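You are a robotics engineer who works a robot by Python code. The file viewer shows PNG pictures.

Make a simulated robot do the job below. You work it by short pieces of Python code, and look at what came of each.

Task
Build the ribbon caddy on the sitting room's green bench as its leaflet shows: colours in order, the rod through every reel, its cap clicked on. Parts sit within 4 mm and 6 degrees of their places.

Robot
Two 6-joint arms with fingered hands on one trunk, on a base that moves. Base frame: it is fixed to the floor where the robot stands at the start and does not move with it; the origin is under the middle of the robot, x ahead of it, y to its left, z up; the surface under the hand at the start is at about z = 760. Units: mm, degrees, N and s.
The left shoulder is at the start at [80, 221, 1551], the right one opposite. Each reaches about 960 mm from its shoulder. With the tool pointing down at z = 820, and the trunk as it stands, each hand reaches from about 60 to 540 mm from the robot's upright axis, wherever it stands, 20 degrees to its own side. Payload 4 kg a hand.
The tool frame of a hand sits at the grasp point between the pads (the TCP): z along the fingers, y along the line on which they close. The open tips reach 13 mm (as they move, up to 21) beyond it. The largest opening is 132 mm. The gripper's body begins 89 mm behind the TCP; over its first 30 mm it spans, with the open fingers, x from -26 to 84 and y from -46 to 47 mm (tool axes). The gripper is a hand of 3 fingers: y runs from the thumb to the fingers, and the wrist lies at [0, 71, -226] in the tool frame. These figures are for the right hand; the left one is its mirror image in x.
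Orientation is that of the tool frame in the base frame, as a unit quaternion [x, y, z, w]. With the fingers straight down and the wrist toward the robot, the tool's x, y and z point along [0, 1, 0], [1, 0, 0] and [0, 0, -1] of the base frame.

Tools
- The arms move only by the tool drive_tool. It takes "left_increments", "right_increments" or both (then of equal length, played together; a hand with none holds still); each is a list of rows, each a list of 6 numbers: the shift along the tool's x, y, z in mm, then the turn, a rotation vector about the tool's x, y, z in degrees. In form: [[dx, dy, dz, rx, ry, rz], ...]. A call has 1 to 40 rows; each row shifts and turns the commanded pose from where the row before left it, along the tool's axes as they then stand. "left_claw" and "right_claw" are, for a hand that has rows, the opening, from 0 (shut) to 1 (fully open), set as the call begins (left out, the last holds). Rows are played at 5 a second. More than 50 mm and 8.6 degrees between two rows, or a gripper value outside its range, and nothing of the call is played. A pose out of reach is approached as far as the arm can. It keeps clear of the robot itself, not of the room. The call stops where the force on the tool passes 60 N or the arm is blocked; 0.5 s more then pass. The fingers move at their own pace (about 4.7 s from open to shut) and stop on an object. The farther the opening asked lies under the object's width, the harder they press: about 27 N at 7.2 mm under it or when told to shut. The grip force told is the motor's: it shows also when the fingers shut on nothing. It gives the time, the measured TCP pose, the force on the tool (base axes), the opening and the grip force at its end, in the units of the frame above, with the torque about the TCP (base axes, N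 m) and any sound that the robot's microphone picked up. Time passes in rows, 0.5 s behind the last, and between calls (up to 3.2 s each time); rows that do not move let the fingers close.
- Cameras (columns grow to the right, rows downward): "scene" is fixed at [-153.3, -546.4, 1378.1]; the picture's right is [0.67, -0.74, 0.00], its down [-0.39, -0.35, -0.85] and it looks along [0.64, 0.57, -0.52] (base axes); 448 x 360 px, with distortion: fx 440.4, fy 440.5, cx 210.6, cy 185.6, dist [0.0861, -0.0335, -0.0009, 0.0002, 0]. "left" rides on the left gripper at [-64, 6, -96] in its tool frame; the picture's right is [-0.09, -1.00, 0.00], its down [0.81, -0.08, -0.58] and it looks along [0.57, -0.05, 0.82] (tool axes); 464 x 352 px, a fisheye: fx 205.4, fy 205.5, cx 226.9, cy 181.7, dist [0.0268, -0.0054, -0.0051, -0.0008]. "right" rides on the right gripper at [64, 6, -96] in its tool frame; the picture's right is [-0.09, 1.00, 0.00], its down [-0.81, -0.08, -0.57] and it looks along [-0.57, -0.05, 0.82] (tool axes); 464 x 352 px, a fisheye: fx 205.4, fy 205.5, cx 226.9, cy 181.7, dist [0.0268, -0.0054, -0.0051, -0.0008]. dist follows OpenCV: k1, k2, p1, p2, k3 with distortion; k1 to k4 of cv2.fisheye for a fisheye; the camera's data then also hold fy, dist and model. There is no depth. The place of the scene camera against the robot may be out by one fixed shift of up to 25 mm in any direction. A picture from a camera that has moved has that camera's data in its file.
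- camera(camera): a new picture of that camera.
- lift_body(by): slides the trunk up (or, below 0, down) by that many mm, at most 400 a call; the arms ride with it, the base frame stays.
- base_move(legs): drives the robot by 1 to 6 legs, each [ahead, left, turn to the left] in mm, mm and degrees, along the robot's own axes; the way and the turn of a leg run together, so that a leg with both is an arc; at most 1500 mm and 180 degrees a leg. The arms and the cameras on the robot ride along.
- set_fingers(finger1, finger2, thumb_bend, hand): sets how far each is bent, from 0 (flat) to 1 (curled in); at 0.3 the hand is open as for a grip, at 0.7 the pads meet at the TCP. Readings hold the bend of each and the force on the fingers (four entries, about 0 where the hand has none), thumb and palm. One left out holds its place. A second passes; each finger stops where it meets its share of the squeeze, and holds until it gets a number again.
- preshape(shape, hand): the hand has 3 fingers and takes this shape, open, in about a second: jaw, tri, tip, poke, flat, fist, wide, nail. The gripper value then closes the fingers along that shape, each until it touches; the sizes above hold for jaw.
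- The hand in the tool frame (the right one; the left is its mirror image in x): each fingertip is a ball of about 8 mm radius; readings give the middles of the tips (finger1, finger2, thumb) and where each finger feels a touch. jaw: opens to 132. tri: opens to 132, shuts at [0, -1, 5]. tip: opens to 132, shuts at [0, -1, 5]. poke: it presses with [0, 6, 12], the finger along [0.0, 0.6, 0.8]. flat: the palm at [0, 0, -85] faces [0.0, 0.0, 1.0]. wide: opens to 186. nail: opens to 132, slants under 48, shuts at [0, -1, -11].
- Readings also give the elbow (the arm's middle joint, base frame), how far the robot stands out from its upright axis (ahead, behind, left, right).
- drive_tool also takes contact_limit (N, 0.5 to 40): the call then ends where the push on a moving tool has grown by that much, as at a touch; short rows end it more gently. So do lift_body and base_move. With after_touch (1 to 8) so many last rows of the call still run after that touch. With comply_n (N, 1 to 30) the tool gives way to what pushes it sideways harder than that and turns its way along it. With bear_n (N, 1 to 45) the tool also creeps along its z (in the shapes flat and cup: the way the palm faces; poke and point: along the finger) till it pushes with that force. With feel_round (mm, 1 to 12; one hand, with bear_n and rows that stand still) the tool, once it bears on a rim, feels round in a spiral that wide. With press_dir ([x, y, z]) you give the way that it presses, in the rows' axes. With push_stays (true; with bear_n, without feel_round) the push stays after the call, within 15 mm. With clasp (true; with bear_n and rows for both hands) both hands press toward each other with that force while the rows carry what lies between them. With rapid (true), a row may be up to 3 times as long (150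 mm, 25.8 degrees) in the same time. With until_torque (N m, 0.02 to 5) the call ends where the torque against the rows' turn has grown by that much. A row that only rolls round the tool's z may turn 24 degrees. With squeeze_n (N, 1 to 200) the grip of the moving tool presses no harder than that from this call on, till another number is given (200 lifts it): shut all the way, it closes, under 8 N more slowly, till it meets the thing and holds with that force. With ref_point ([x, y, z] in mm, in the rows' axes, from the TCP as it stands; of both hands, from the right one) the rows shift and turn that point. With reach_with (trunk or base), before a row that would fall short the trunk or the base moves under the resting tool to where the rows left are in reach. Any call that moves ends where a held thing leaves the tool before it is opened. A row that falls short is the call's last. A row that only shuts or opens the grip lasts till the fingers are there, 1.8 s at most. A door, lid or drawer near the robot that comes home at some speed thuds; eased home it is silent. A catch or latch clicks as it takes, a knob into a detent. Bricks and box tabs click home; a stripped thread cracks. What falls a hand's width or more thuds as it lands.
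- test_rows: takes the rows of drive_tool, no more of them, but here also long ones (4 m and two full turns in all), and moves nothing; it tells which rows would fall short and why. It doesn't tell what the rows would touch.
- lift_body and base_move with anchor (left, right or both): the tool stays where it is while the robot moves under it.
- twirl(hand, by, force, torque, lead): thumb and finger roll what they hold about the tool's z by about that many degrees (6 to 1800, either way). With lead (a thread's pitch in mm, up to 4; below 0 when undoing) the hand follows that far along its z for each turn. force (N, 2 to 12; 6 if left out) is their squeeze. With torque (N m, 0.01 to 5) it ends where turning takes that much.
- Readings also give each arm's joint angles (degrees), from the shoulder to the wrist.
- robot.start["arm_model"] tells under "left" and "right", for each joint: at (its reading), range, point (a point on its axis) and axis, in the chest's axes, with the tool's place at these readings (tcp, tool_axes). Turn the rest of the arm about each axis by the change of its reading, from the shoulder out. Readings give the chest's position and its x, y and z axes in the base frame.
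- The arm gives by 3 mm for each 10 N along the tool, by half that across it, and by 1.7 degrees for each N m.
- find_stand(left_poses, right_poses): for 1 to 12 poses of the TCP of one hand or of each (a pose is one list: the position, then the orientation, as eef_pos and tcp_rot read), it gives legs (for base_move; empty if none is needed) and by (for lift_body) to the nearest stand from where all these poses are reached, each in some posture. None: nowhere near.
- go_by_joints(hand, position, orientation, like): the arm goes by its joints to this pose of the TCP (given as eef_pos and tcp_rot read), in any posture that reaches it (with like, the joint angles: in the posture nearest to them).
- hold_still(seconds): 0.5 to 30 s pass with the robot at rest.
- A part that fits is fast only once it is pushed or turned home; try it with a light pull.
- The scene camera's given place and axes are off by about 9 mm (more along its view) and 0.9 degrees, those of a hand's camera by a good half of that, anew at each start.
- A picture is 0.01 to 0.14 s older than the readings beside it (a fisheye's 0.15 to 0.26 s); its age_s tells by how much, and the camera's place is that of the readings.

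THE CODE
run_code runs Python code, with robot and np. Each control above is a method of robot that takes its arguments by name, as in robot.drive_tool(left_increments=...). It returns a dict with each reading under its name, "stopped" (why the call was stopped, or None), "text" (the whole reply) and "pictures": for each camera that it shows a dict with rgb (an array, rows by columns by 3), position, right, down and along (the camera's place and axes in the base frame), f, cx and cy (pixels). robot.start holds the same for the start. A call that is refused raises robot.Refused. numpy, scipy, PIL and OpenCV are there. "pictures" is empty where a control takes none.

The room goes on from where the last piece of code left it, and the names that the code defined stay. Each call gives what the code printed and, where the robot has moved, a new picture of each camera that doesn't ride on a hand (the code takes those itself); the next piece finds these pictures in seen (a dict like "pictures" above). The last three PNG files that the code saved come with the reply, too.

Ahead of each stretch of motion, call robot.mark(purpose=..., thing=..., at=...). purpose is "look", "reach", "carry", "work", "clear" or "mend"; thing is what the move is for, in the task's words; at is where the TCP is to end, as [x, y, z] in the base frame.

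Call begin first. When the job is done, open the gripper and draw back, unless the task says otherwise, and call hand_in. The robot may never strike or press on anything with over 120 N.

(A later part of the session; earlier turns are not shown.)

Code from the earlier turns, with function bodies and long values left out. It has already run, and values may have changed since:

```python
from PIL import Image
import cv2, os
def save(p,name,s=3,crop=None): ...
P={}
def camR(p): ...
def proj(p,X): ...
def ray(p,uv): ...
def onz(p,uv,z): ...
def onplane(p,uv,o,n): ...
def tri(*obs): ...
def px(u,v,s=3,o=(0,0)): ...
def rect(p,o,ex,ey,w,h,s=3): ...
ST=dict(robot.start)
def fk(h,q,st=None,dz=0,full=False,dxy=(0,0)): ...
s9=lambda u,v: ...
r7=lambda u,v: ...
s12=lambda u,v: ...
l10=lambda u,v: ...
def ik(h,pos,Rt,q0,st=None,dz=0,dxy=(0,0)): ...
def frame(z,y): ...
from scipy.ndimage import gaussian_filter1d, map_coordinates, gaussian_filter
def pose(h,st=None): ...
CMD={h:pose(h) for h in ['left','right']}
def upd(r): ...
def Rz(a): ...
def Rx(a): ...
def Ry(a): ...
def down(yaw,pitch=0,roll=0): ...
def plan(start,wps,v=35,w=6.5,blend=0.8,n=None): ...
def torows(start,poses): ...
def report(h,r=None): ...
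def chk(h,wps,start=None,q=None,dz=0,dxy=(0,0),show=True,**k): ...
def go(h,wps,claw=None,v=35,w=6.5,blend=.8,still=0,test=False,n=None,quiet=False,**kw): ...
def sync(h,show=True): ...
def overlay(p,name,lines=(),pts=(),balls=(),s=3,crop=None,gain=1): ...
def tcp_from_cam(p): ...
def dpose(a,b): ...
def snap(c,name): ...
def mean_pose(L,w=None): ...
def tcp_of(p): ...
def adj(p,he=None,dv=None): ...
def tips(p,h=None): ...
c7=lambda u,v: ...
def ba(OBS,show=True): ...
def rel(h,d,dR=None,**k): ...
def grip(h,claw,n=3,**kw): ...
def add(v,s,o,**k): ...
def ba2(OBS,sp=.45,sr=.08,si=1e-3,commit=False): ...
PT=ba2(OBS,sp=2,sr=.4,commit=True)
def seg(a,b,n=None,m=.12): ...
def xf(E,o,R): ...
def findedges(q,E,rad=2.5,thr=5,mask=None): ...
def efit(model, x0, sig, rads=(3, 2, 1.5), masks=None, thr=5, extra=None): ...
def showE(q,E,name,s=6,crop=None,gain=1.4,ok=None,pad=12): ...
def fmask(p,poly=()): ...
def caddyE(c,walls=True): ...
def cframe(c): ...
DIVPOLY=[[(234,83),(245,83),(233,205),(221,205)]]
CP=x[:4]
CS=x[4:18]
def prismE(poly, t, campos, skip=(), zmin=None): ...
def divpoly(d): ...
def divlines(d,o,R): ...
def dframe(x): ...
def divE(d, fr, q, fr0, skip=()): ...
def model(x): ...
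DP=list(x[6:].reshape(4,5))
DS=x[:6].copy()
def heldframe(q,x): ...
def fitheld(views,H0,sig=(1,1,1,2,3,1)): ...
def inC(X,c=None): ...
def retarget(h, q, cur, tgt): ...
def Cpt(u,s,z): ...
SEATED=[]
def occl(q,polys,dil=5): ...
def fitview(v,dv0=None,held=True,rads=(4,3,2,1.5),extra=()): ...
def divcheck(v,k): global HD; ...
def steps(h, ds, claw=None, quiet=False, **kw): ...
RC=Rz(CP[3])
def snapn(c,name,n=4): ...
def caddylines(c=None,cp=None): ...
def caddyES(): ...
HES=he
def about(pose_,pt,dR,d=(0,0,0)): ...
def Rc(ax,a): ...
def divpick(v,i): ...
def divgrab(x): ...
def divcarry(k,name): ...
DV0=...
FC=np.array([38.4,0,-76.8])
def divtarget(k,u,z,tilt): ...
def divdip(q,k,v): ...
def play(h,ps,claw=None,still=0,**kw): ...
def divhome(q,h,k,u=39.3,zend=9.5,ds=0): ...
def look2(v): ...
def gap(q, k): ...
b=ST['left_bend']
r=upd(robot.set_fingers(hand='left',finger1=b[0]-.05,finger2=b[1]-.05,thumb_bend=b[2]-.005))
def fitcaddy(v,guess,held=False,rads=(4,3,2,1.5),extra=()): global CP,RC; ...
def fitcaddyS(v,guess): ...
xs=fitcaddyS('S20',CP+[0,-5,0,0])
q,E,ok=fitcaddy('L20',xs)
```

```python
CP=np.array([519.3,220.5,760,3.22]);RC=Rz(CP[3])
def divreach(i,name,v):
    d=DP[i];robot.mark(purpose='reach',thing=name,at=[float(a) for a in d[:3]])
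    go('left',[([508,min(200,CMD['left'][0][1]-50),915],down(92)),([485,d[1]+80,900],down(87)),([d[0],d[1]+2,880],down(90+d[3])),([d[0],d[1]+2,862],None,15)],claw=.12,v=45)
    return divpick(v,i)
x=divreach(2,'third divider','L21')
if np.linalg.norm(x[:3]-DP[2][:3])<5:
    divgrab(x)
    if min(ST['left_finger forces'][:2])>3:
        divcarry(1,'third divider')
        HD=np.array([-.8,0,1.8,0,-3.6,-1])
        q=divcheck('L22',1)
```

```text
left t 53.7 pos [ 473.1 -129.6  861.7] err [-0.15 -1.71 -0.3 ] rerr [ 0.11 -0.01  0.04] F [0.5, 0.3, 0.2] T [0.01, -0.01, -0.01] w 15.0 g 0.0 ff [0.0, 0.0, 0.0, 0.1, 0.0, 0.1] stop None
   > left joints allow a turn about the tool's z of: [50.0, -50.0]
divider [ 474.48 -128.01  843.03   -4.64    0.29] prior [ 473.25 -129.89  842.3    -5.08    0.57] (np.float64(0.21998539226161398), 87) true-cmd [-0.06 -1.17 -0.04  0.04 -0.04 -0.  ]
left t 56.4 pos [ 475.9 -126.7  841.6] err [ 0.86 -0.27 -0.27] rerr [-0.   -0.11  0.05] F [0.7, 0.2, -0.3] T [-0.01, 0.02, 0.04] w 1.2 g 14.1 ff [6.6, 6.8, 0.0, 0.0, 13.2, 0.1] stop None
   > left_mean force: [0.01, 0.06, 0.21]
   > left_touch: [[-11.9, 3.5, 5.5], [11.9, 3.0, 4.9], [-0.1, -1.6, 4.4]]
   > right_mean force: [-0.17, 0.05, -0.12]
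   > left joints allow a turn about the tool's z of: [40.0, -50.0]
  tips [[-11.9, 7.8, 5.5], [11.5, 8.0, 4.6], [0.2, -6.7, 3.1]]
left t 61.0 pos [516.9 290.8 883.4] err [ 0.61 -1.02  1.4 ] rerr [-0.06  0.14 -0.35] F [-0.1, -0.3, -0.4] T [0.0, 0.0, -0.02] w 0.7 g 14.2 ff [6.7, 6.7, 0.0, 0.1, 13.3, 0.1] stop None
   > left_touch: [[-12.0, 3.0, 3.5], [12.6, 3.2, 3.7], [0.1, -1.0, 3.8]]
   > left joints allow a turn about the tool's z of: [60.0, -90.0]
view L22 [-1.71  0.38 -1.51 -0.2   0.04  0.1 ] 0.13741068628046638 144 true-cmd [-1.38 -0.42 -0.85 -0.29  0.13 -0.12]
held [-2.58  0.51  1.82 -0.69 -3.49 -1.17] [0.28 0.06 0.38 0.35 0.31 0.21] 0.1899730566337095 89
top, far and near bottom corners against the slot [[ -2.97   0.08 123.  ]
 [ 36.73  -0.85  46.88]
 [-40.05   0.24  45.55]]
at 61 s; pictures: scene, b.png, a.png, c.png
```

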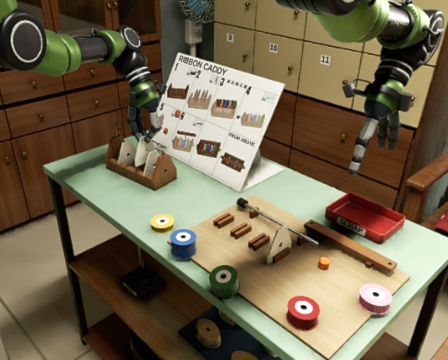

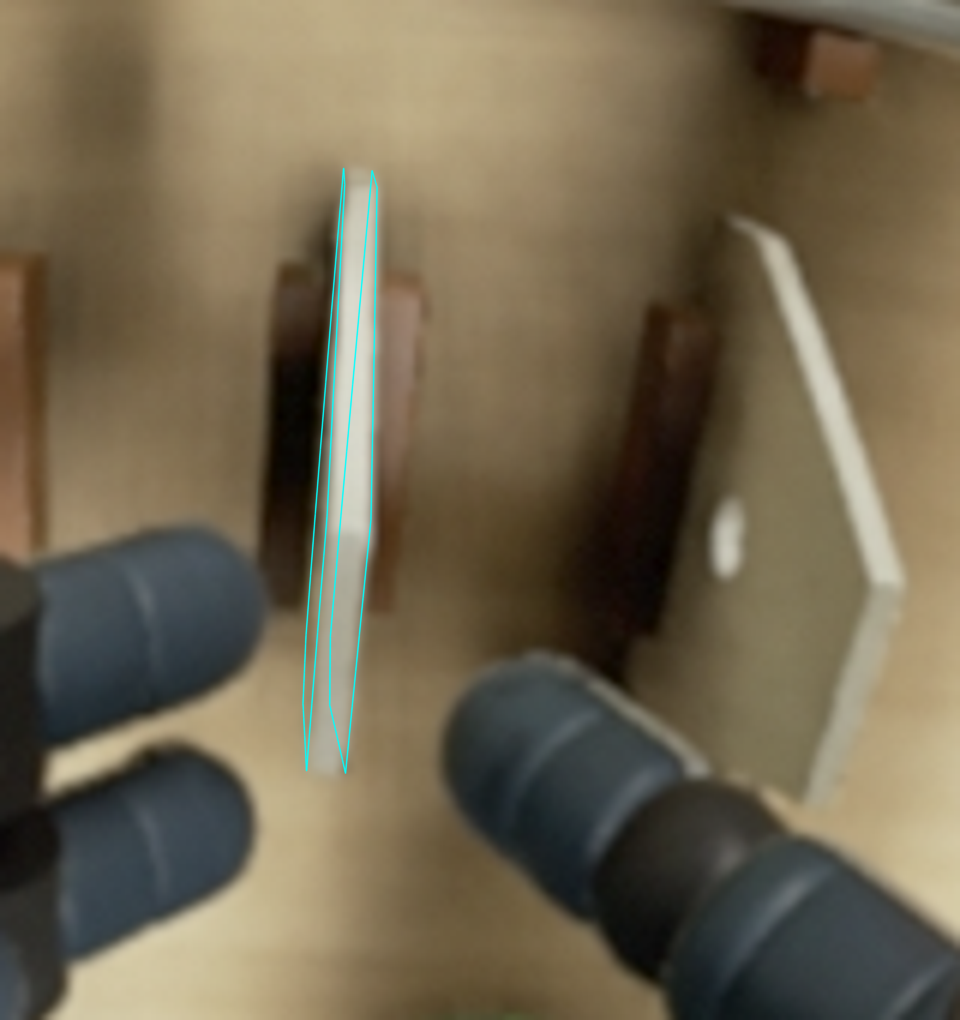

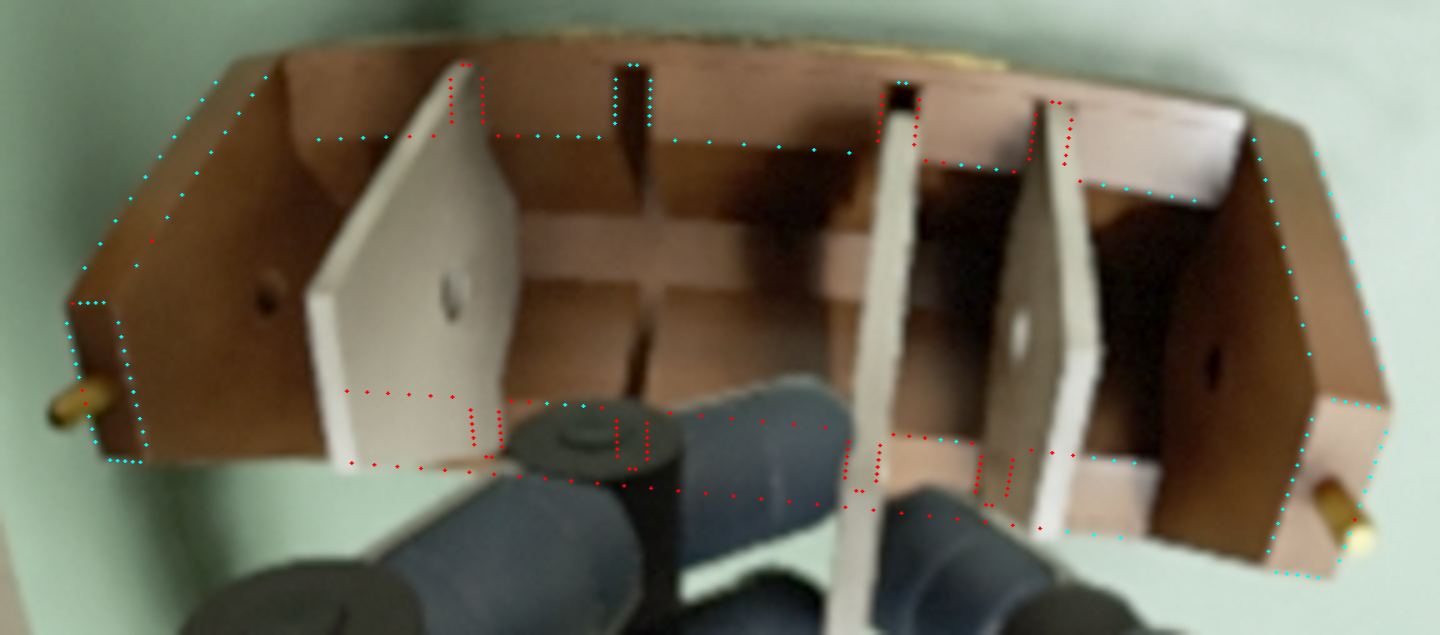

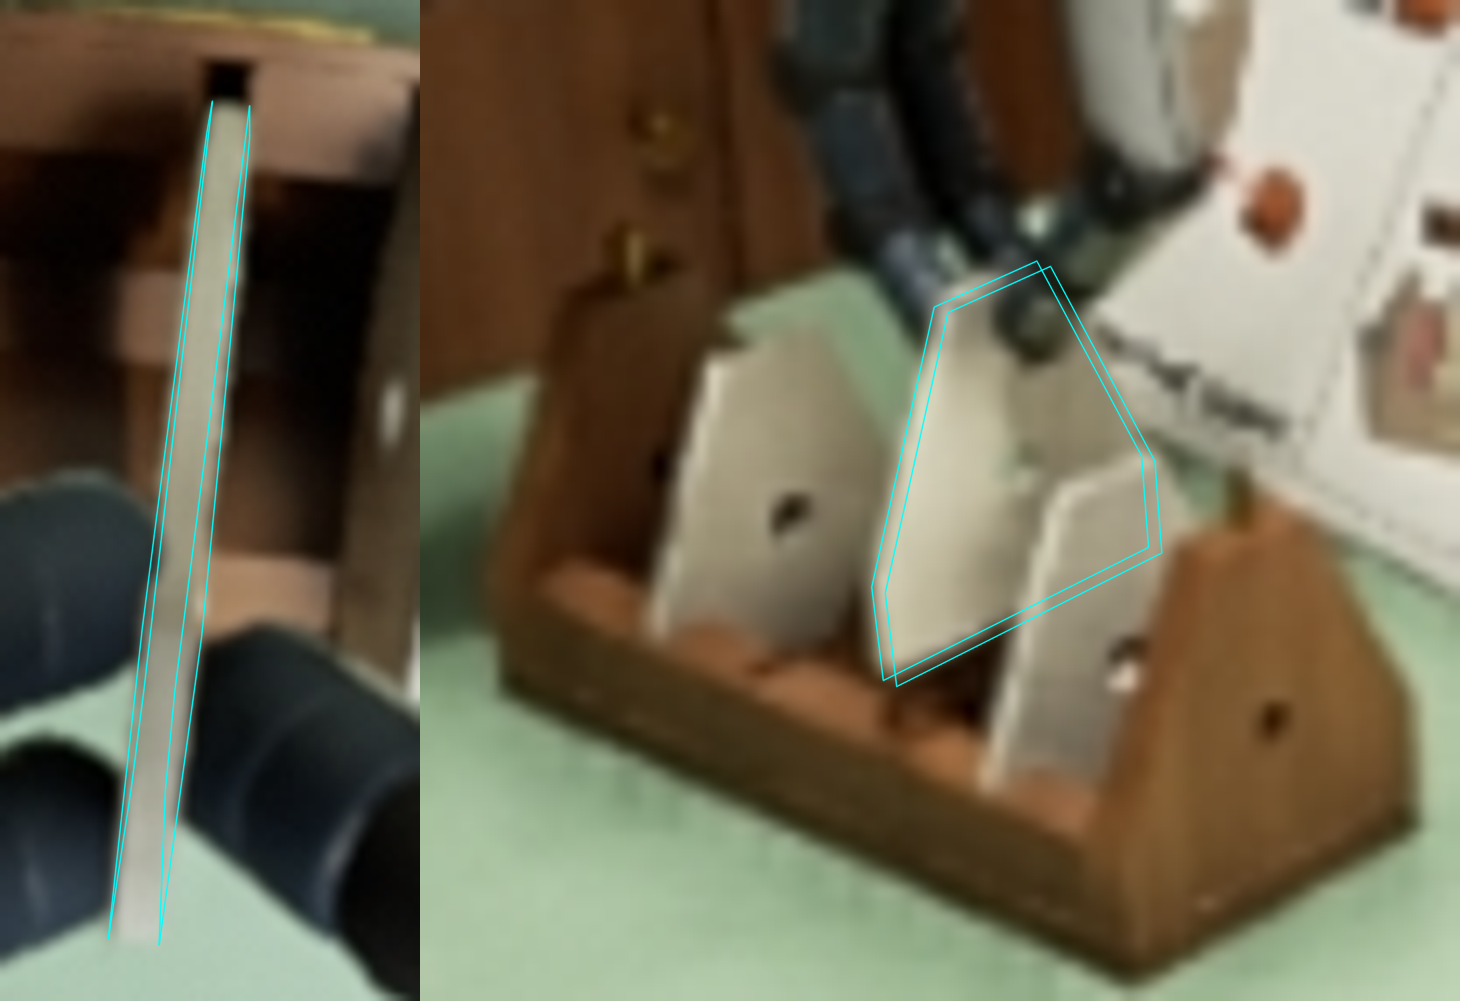

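```python
def divdip(q,k,v):
    h=HD.copy();h[3]*=.7;cur=heldframe(q,h)
    a=retarget('left',q,cur,divtarget(k,38.0,33,3));b=retarget('left',q,cur,divtarget(k,38.0,26.8,3))
    r=go('left',[(*a,5),(*b,2.5)],blend=.5,contact_limit=3)
    p=snapn('left',v);q2,E,ok=fitview(v);o,R=heldframe(q2,h);print(inC([o,o+R@FC,o+R@(FC*[-1,1,1])])-[0,CS[4+k],0]);gap(q2,k)
    a=overlay(q2,None,s=14,crop=(220,72,260,126),gain=1.3);b=overlay(adj(snapn('scene','S'+v),HES),None,lines=caddylines()[:8],s=14,crop=(110,132,170,186),gain=1.2)
    Image.fromarray(np.concatenate([a,b],1)).save('a.png');return q2,h
q2,h=divdip(q,1,'L23')
```

```text
left t 62.7 pos [522.9 293.1 864.1] err [ 0.1   0.95 -0.23] rerr [-0.11 -0.11  0.09] F [0.4, 0.1, -0.2] T [-0.02, -0.02, -0.01] w 1.1 g 13.7 ff [6.8, 6.2, 0.1, 0.0, 12.9, 0.0] stop None
   > left_touch: [[-11.3, 2.5, 3.9], [11.8, 3.1, 4.2], [-0.5, -1.3, 3.4]]
   > left joints allow a turn about the tool's z of: [260.0, -80.0]
view L23 [-0.3  -1.3   0.56 -0.18 -0.06  0.21] 0.23695866279999028 130 true-cmd [-0.6  -1.09  0.37 -0.26 -0.16  0.27]
[[  4.4   -0.73 106.71]
 [ 39.14  -0.48  28.19]
 [-37.58  -0.98  31.81]]
u {33.0: 162, 33.5: 161, 34.0: 162, 34.5: 162, 35.0: 162, 35.5: 161, 36.0: 158, 36.5: 156, 37.0: 154, 37.5: 155, 38.0: 153, 38.5: 144, 39.0: 118, 39.5: 81, 40.0: 64, 40.5: 67, 41.0: 78, 41.5: 83, 42.0: 82, 42.5: 81, 43.0: 77, 43.5: 72}
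s {-5.0: 80, -4.5: 84, -4.0: 101, -3.5: 129, -3.0: 153, -2.5: 163, -2.0: 164, -1.5: 164, -1.0: 165, -0.5: 165, 0.0: 161, 0.5: 147, 1.0: 121, 1.5: 83, 2.0: 45, 2.5: 16, 3.0: 3, 3.5: 2, 4.0: 7, 4.5: 10, 5.0: 10}
at 63 s; pictures: scene, a.png
```

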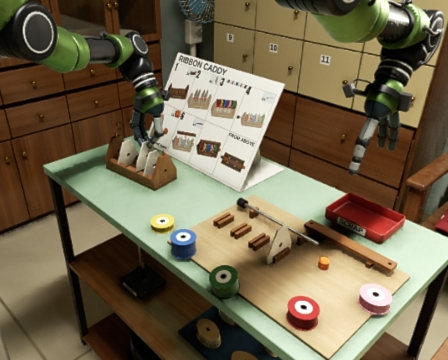

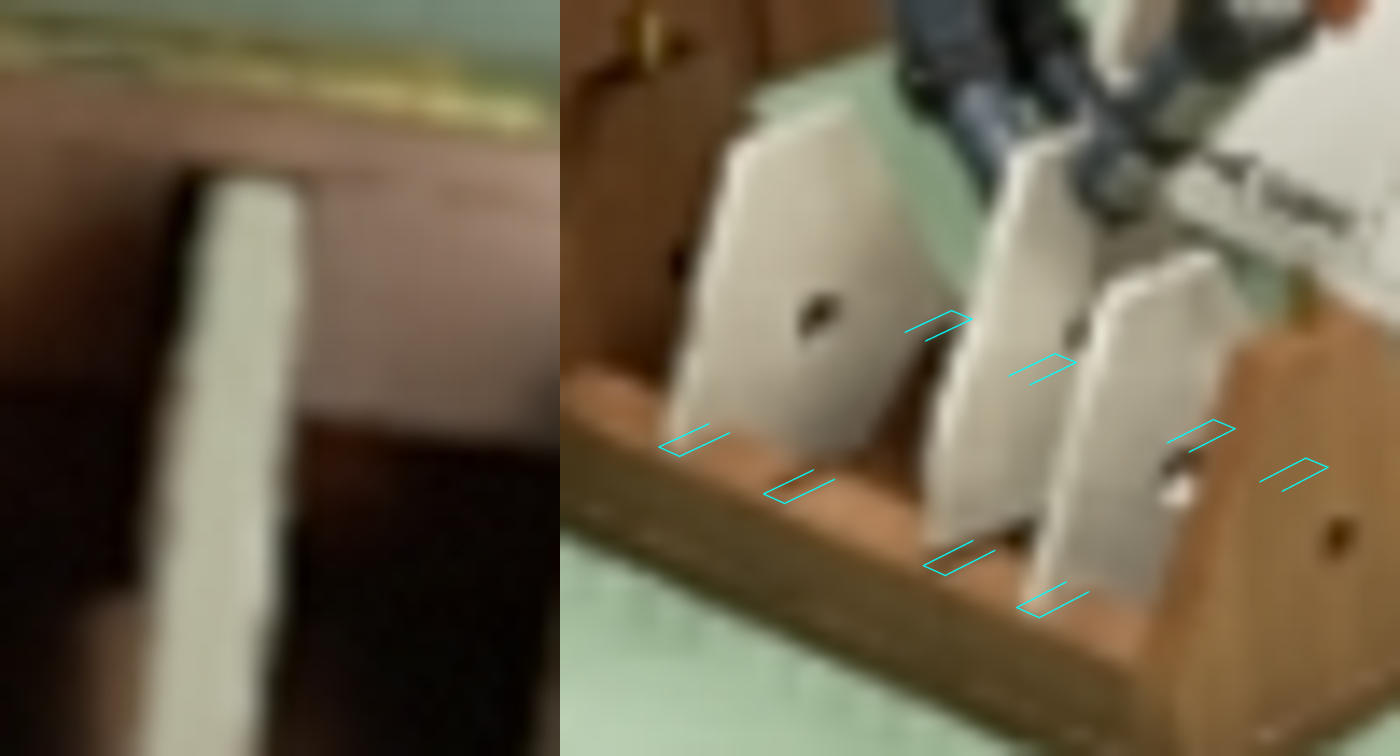

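```python
def divhome(q,h,k,zend=9.5,ds=0):
    cur=heldframe(q,h)
    L=[(38.6,27.5,3),(38.6,25.5,3),(39.6,25,3),(40.6,25,2.6),(40.6,24.8,1.6),(40.5,24.3,.6),(40.2,22.5,0)]+[(39.4,z,0) for z in np.linspace(20,zend,3)]
    ps=[retarget('left',q,cur,divtarget(k,u,z,t)) for u,z,t in L]
    return play('left',[(p+RC[:,1]*ds,R) for p,R in ps],contact_limit=4)
r=divhome(q2,h,1,zend=14,ds=.2)
q=look2('L24');gap(q,1)
```

```text
left t 65.1 pos [520.7 291.8 849.1] err [ 1.27 -1.07  0.57] rerr [0.15 0.2  0.15] F [1.0, 0.2, -0.4] T [0.0, 0.0, -0.01] w 1.1 g 14.0 ff [6.7, 6.2, 0.0, 0.0, 12.9, 0.0] stop None
   > left_touch: [[-11.2, 2.1, 4.4], [11.5, 3.1, 3.8], [-0.6, -0.7, 4.2]]
   > left joints allow a turn about the tool's z of: [260.0, -80.0]
view L24 [-1.36 -0.37  0.27 -0.23  0.02  0.17] 0.13660389847281537 117 true-cmd [-0.76 -0.85  0.59 -0.14  0.18  0.25]
TCP in caddy [ 3.39 71.44 89.12]
u {33.0: 152, 33.5: 152, 34.0: 153, 34.5: 152, 35.0: 151, 35.5: 147, 36.0: 140, 36.5: 130, 37.0: 121, 37.5: 113, 38.0: 107, 38.5: 100, 39.0: 92, 39.5: 83, 40.0: 78, 40.5: 81, 41.0: 87, 41.5: 90, 42.0: 90, 42.5: 88, 43.0: 84, 43.5: 78}
s {-5.0: 79, -4.5: 75, -4.0: 66, -3.5: 51, -3.0: 59, -2.5: 94, -2.0: 133, -1.5: 149, -1.0: 148, -0.5: 147, 0.0: 147, 0.5: 147, 1.0: 142, 1.5: 129, 2.0: 101, 2.5: 64, 3.0: 33, 3.5: 26, 4.0: 32, 4.5: 39, 5.0: 42}
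at 65 s; pictures: scene, a.png
```

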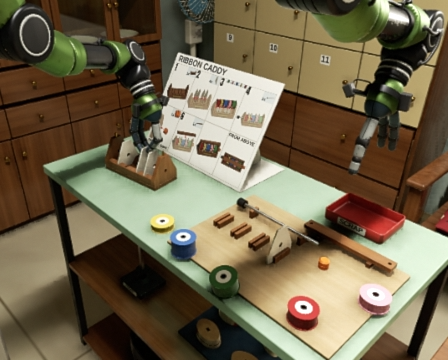

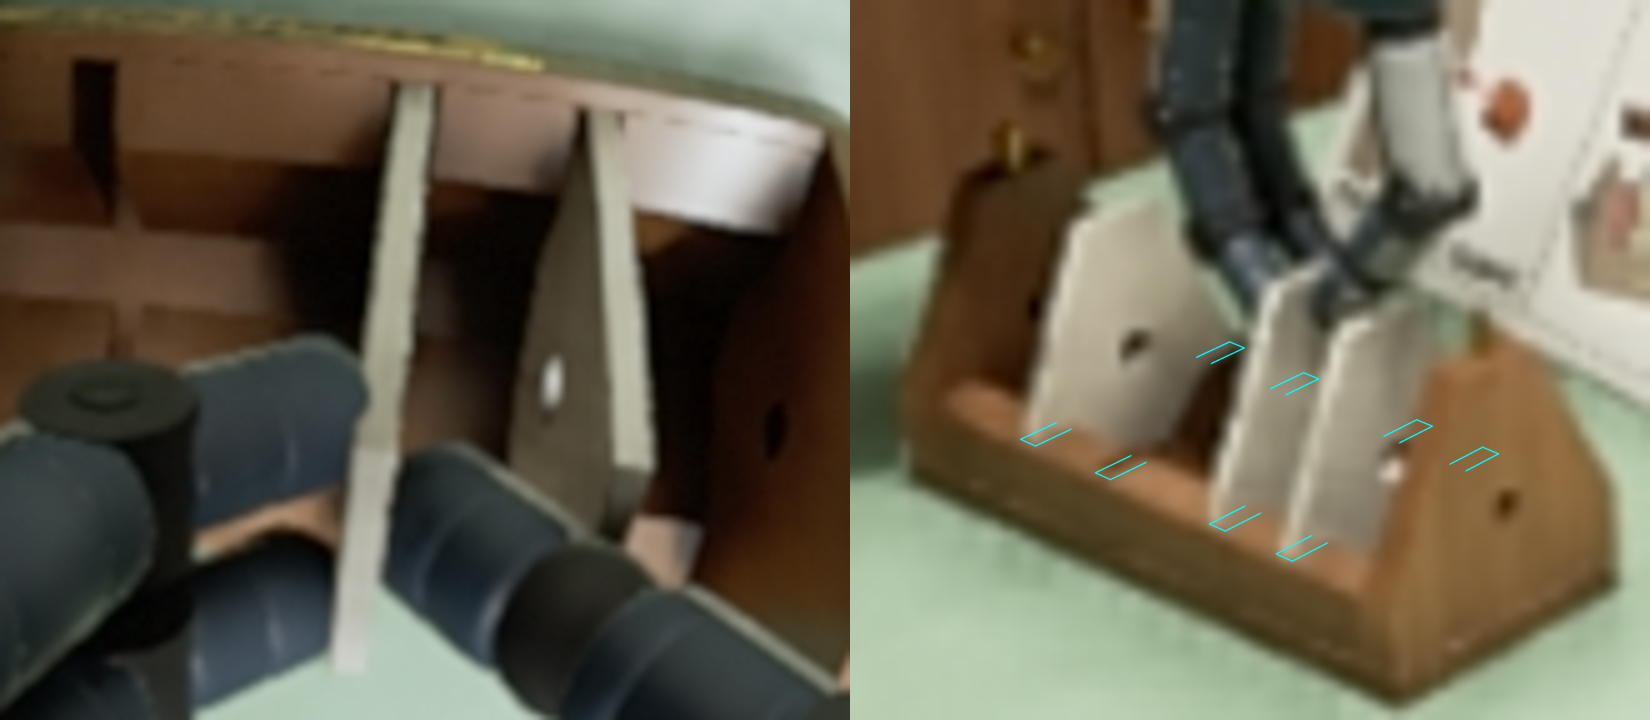

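```python
robot.mark(purpose='clear',thing='third divider',at=[519,280,905])
steps('left',[[0,.7,0],[0,1,.3],[0,0,3],[0,0,8],[0,0,13],[0,0,16],[0,-6,12],[0,-8,5]],claw=.1)
SEATED.append(1)
def seatview(v):
    p=snap('left',v);q,E,ok=fitview(v,held=False);a=overlay(q,None,lines=sum([divlines(DS,Cpt(0,CS[4+i],86),RC) for i in SEATED],[]),s=4,crop=(90,55,370,200),gain=1.3)
    b=overlay(adj(snapn('scene','S'+v),HES),None,lines=sum([divlines(DS,Cpt(0,CS[4+i],86),RC)[:1] for i in SEATED],[]),s=14,crop=(100,130,180,195),gain=1.2)
    Image.fromarray(np.concatenate([a,b],0)).save('a.png')
seatview('L25')
x=divreach(3,'fourth divider','L26')
```

```text
left t 68.1 pos [519.9 280.8 904.7] err [ 0.47  0.23 -1.13] rerr [0.15 0.2  0.15] F [0.9, -0.3, -0.4] T [-0.02, -0.03, 0.02] w 12.3 g 0.0 ff [0.0, 0.1, 0.0, 0.0, 0.0, 0.1] stop None
   > left joints allow a turn about the tool's z of: [40.0, -80.0]
view L25 [-1.06 -0.09 -0.94 -0.14  0.05  0.2 ] 0.1305955720137611 164 true-cmd [-1.25 -0.36 -1.57 -0.07  0.22  0.26]
left t 71.8 pos [ 470.6 -185.4  861.7] err [ 1.88 -2.34 -0.3 ] rerr [-0.01 -0.23 -0.3 ] F [-0.3, 0.2, -0.1] T [0.0, -0.03, 0.02] w 16.2 g 0.0 ff [0.0, 0.0, 0.0, 0.1, 0.0, 0.0] stop None
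   > left joints allow a turn about the tool's z of: [30.0, -40.0]
divider [ 470.97 -184.3   843.36   -3.71   -0.25] prior [ 468.72 -185.06  842.82   -2.56   -0.71] (np.float64(0.16776164314627798), 87) true-cmd [ 1.87 -2.44 -0.34  0.02 -0.2  -0.16]
at 72 s; pictures: scene, a.png, b.png
```

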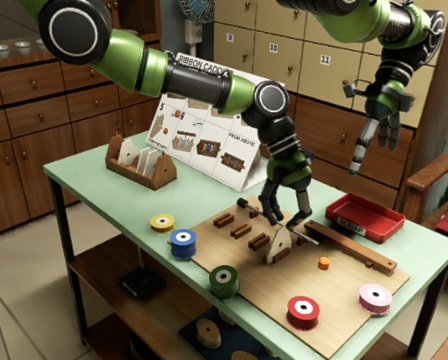

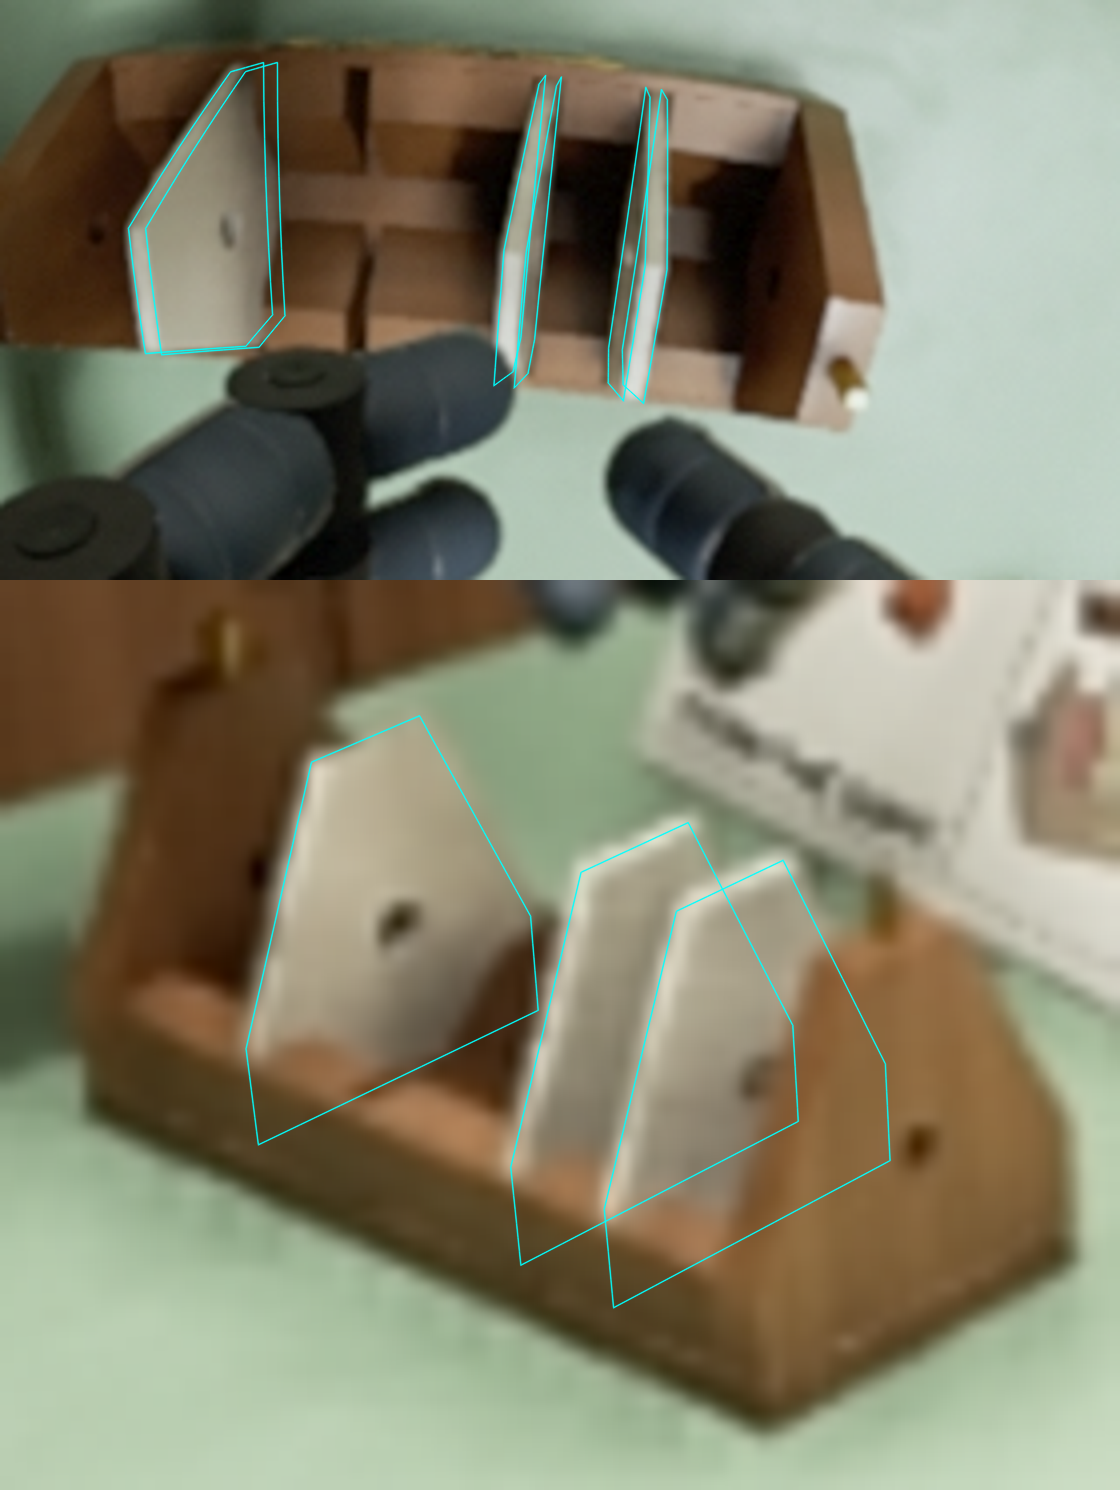

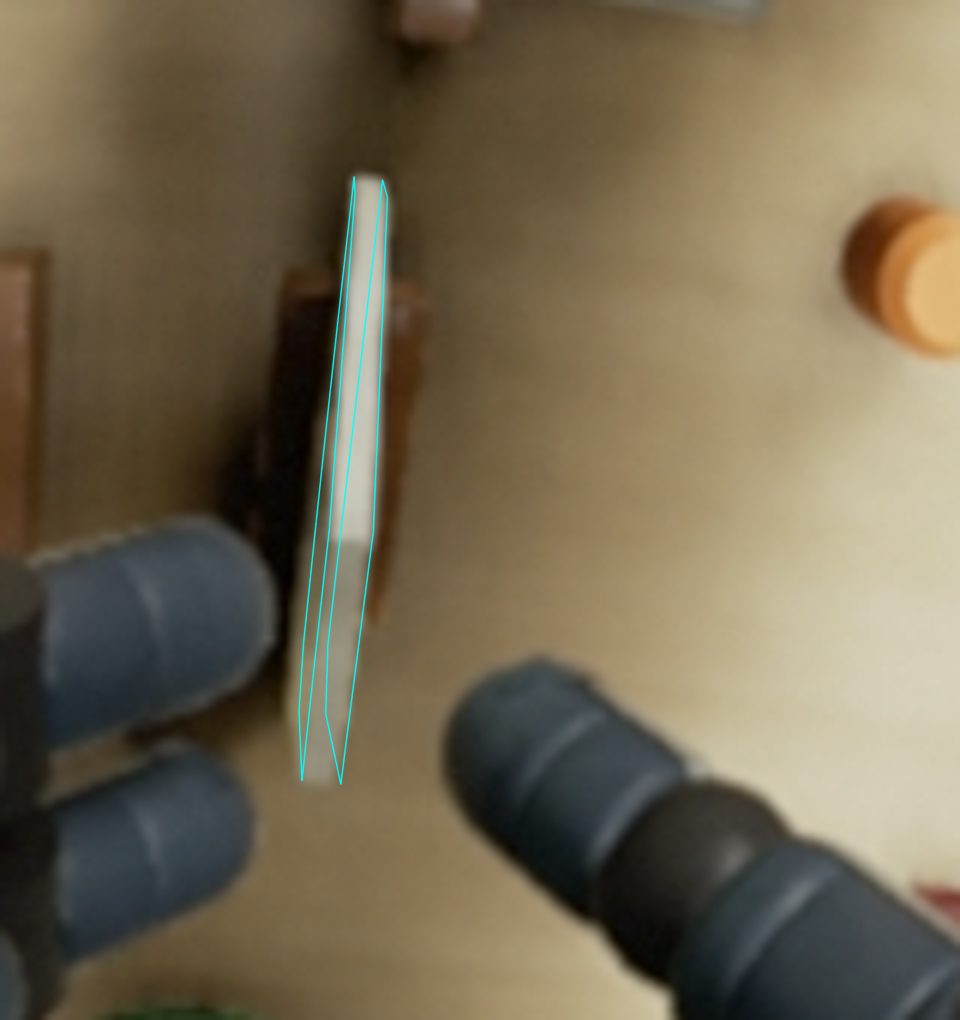

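```python
x[3]=-4.4;x[0]-=.5
snap('right','R26')
divgrab(x)
if min(ST['left_finger forces'][:2])>3:
    divcarry(2,'fourth divider')
    HD=np.array([-1.2,.3,1.8,0,-3.6,-1])
    q=divcheck('L27',2)
    os.rename('a.png','b.png')
```

```text
left t 74.5 pos [ 470.3 -182.1  841.6] err [ 1.19 -0.64 -0.9 ] rerr [ 0.11 -0.    0.16] F [-0.5, -0.2, 0.1] T [0.03, 0.0, 0.02] w 2.4 g 14.3 ff [6.4, 6.4, 0.0, 0.1, 12.4, 0.1] stop None
   > left_mean force: [0.3, 0.45, 0.17]
   > left_touch: [[-10.9, 1.1, 5.0], [11.0, 0.9, 4.9], [-0.5, -3.2, 2.0]]
   > right_mean force: [-0.08, -0.07, 0.04]
   > left joints allow a turn about the tool's z of: [20.0, -40.0]
  tips [[-12.2, 8.1, 4.5], [11.4, 6.7, 5.6], [-0.1, -9.0, 3.9]]
left t 79.9 pos [514.7 337.3 881.2] err [ 0.99 -0.45 -0.8 ] rerr [-0.06  0.01  0.11] F [-0.4, 0.6, -0.5] T [-0.02, -0.02, -0.03] w 2.4 g 14.0 ff [6.2, 6.2, 0.0, 0.0, 12.4, 0.0] stop None
   > left_touch: [[-11.3, 0.2, 3.9], [11.7, 1.0, 3.3], [0.0, -3.7, 2.8]]
   > left joints allow a turn about the tool's z of: [250.0, -90.0]
view L27 [-1.44  0.18 -1.47 -0.22 -0.06  0.24] 0.12048619273452188 112 true-cmd [-0.77 -0.39 -1.83 -0.25 -0.06  0.31]
held [-0.68 -0.84  2.57 -0.9  -3.31 -1.13] [0.51 0.07 0.53 0.33 0.28 0.38] 0.12694067271226345 88
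top, far and near bottom corners against the slot [[ -0.47  -1.33 122.69]
 [ 39.42  -1.83  46.65]
 [-37.36  -1.04  45.15]]
at 80 s; pictures: scene, b.png, c.png
```

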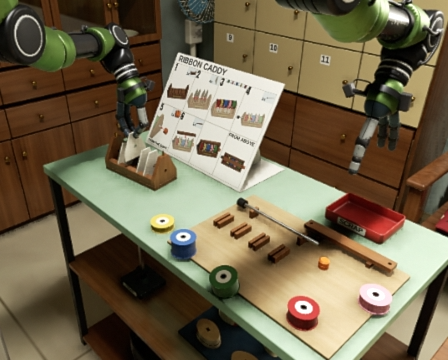

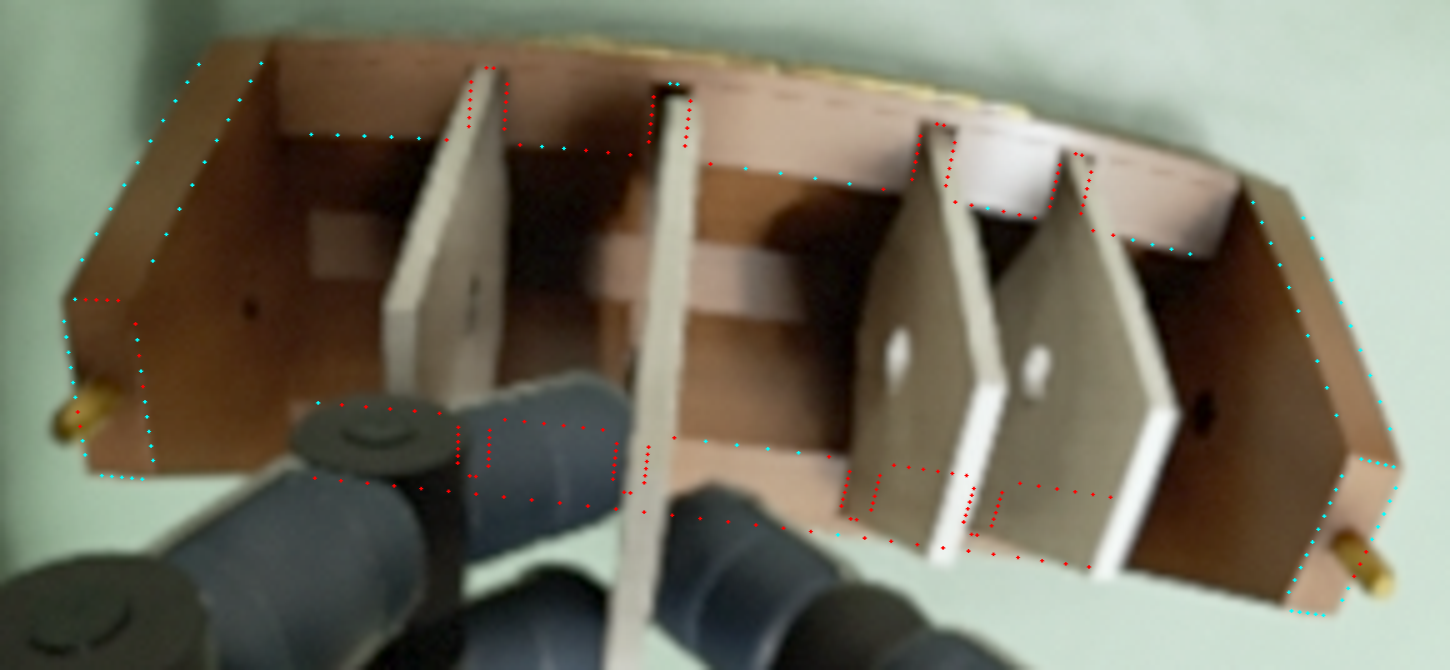

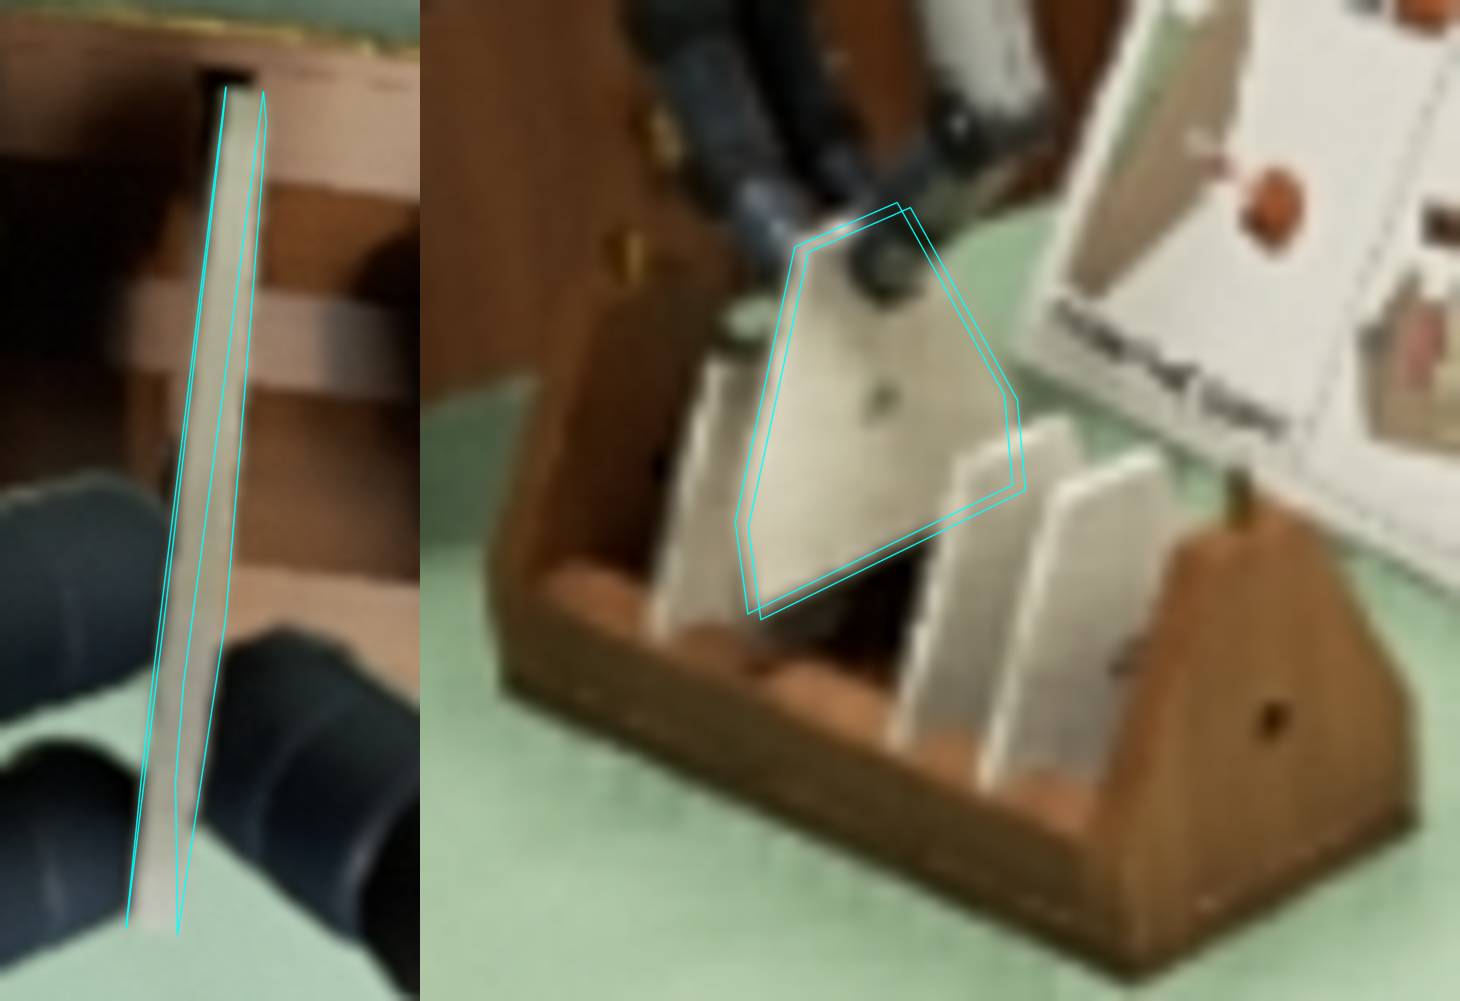

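```python
q2,h=divdip(q,2,'L28')
o,R=heldframe(q2,h);e=inC(o+R@FC)-[0,CS[6],0]
if not ST['stopped'] and abs(e[1])<1.5 and abs(e[0]-38.3)<1.5:
    r=divhome(q2,h,2,zend=13)
    q=look2('L29');gap(q,2)
```

```text
left t 82.2 pos [517.9 338.  864.9] err [ 0.33 -1.31  0.12] rerr [-0.13 -0.34 -0.21] F [0.7, 0.2, -0.1] T [0.01, -0.01, 0.0] w 2.4 g 13.8 ff [6.5, 6.2, 0.0, 0.0, 12.5, 0.1] stop None
   > left_touch: [[-10.3, 1.4, 3.9], [11.7, 0.9, 3.7], [0.2, -2.7, 2.8]]
   > left joints allow a turn about the tool's z of: [250.0, -90.0]
view L28 [-0.9   0.3  -1.55 -0.24 -0.09  0.19] 0.12629661914474397 120 true-cmd [-0.72 -0.65 -1.39 -0.25 -0.3   0.06]
[[  3.69  -0.26 105.94]
 [ 38.35  -0.46  27.39]
 [-38.36  -0.1   31.08]]
u {33.0: 160, 33.5: 156, 34.0: 150, 34.5: 143, 35.0: 137, 35.5: 132, 36.0: 128, 36.5: 124, 37.0: 121, 37.5: 116, 38.0: 105, 38.5: 78, 39.0: 46, 39.5: 33, 40.0: 46, 40.5: 71, 41.0: 80, 41.5: 80, 42.0: 80, 42.5: 78, 43.0: 74, 43.5: 73}
s {-5.0: 92, -4.5: 90, -4.0: 85, -3.5: 88, -3.0: 104, -2.5: 125, -2.0: 138, -1.5: 136, -1.0: 132, -0.5: 131, 0.0: 132, 0.5: 132, 1.0: 123, 1.5: 100, 2.0: 69, 2.5: 34, 3.0: 8, 3.5: 0, 4.0: 4, 4.5: 10, 5.0: 14}
left t 84.7 pos [515.2 339.2 847.9] err [ 0.21 -0.23 -0.76] rerr [ 0.01 -0.    0.01] F [0.5, 0.0, 0.0] T [0.02, -0.02, -0.06] w 2.4 g 14.2 ff [6.3, 6.3, 0.0, 0.0, 12.5, 0.0] stop None
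   > left_touch: [[-10.9, 0.6, 4.4], [11.9, 1.1, 3.7], [-0.5, -2.9, 3.4]]
   > left joints allow a turn about the tool's z of: [250.0, -90.0]
view L29 [-1.8  -0.06  0.01 -0.31 -0.04  0.26] 0.11120768419031139 111 true-cmd [-1.62 -0.24 -0.27 -0.31 -0.03  0.28]
TCP in caddy [  0.75 118.84  88.39]
u {33.0: 156, 33.5: 152, 34.0: 148, 34.5: 144, 35.0: 139, 35.5: 133, 36.0: 124, 36.5: 113, 37.0: 103, 37.5: 94, 38.0: 88, 38.5: 82, 39.0: 73, 39.5: 66, 40.0: 67, 40.5: 79, 41.0: 90, 41.5: 92, 42.0: 92, 42.5: 91, 43.0: 87, 43.5: 78}
s {-5.0: 88, -4.5: 89, -4.0: 86, -3.5: 69, -3.0: 54, -2.5: 66, -2.0: 95, -1.5: 122, -1.0: 135, -0.5: 135, 0.0: 133, 0.5: 132, 1.0: 130, 1.5: 123, 2.0: 104, 2.5: 73, 3.0: 38, 3.5: 18, 4.0: 22, 4.5: 39, 5.0: 46}
at 85 s; pictures: scene, a.png
```

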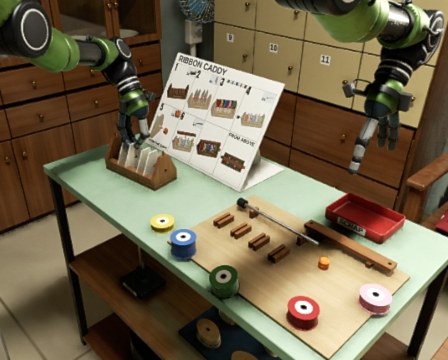

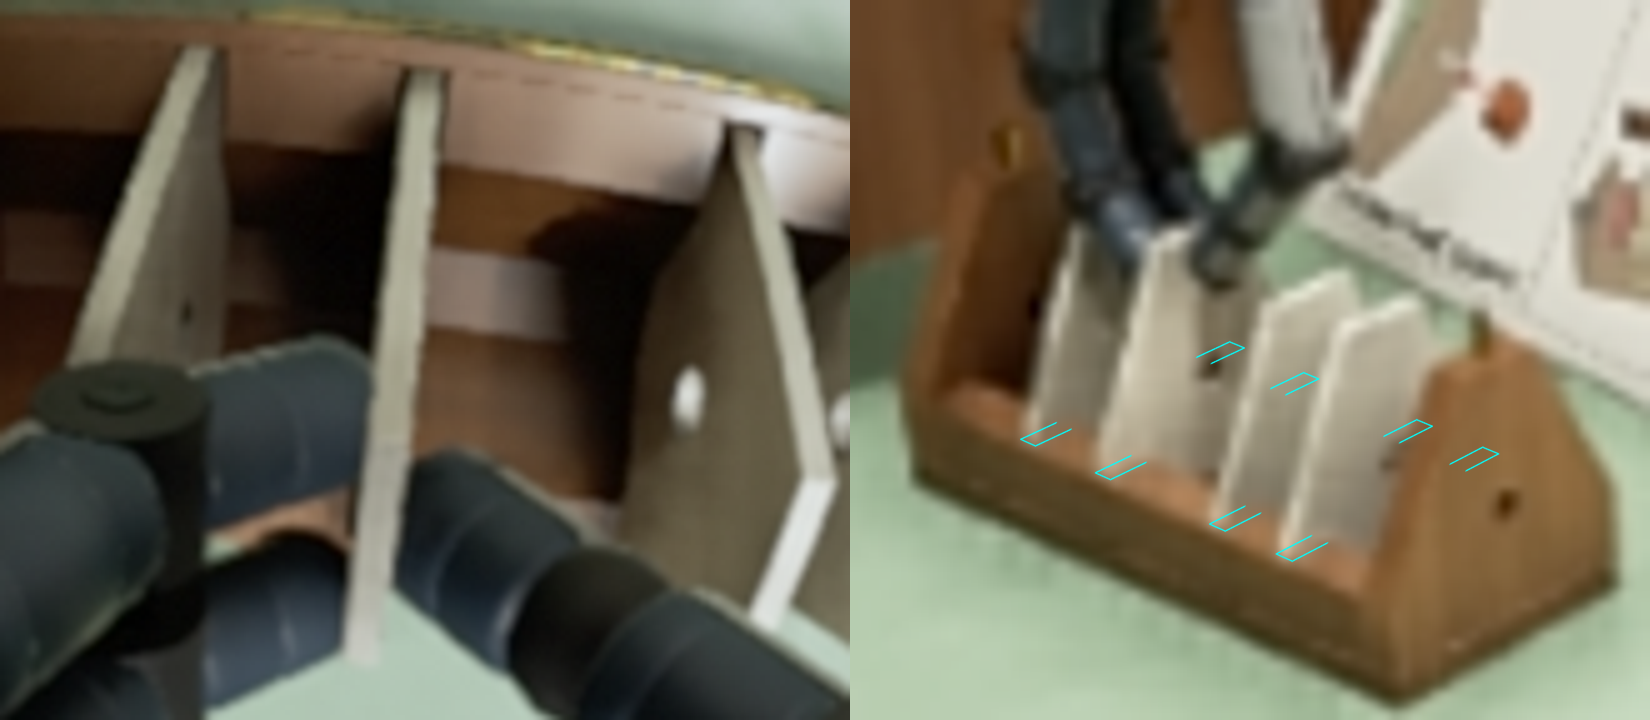

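```python
robot.mark(purpose='clear',thing='fourth divider',at=[515,326,905])
steps('left',[[0,-.5,0],[0,-.5,.3],[0,0,3],[0,0,8],[0,0,13],[0,0,16],[0,-6,12],[0,-8,5]],claw=.1)
SEATED.append(2);seatview('L30')
def circ(c,r,R=np.eye(3),a0=0,a1=360,n=40):
    t=np.radians(np.linspace(a0,a1,n));return xf(np.c_[r*np.cos(t),r*np.sin(t),0*t,-np.sin(t),np.cos(t),0*t],np.array(c,float),R)
REEL={}
for n,w,vs in[('yellow',17,['scene0','L2','L8','L14']),('blue',37,['scene0','L3','L4','L5']),('green',32,['scene0','right0','L3','L21']),('red',28,['scene0','right0','L4','L26']),('pink',23,['scene0','right0','L26'])]:
    qs=[adj(P[v]) for v in vs];c0=PT[n]
    def model(x):
        out=[]
        for i,q in enumerate(qs):
            d=q['position']-c0;a=np.degrees(np.arctan2(d[1],d[0]));c=x[:3]+x[5+3*i:8+3*i]
            out.append((q,np.r_[circ(c,x[3]),circ(c-[0,0,x[4]],x[3],a0=a-70,a1=a+70,n=20)]))
        return out
    x=efit(model,np.r_[c0,26,w,np.zeros(3*len(vs))],np.r_[2,2,2,3,4,[.7]*3*len(vs)]);REEL[n]=x[:5];print(n,x[:5],efit.res)
def reellines(c,R,r,w): return [circ(c+R[:,2]*s*w/2,r,R)[:,:3] for s in(1,-1)]
ls=sum([reellines(x[:3]-[0,0,x[4]/2],np.eye(3),x[3],x[4]) for x in REEL.values()],[])
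overlay(adj(P['SL30']),'b.png',s=6,crop=(140,190,400,345),gain=1.3);
a=overlay(adj(P['L5']),None,s=10,crop=(190,215,260,285),gain=1.8);b=overlay(adj(P['L14']),None,s=14,crop=(355,200,425,250),gain=1.5)
Image.fromarray(np.concatenate([a,b],1)).save('c.png')
```

```text
left t 87.6 pos [514.5 324.5 905.3] err [-0.49  0.07 -0.66] rerr [ 0.01 -0.    0.01] F [0.6, 0.2, 0.5] T [-0.03, 0.01, 0.0] w 14.3 g 0.0 ff [0.0, 0.0, 0.0, 0.1, 0.0, 0.0] stop None
   > left joints allow a turn about the tool's z of: [40.0, -90.0]
view L30 [-0.69  0.06 -0.96 -0.28 -0.11  0.32] 0.1261243113907783 141 true-cmd [-1.11  0.11 -1.37 -0.26 -0.09  0.32]
yellow [381.    83.75 777.29  28.11  13.38] 0.21870507830435185
blue [345.76 -21.42 804.75  28.1   36.46] 0.14453996440540143
green [ 316.98 -158.5   795.76   27.19   30.48] 0.3720319005355017
red [ 355.36 -312.36  793.61   27.71   26.25] 0.12529792938872197
pink [ 478.2  -388.8   788.62   28.06   17.27] 0.14486049908479642
at 88 s; pictures: scene, a.png, b.png, c.png
```

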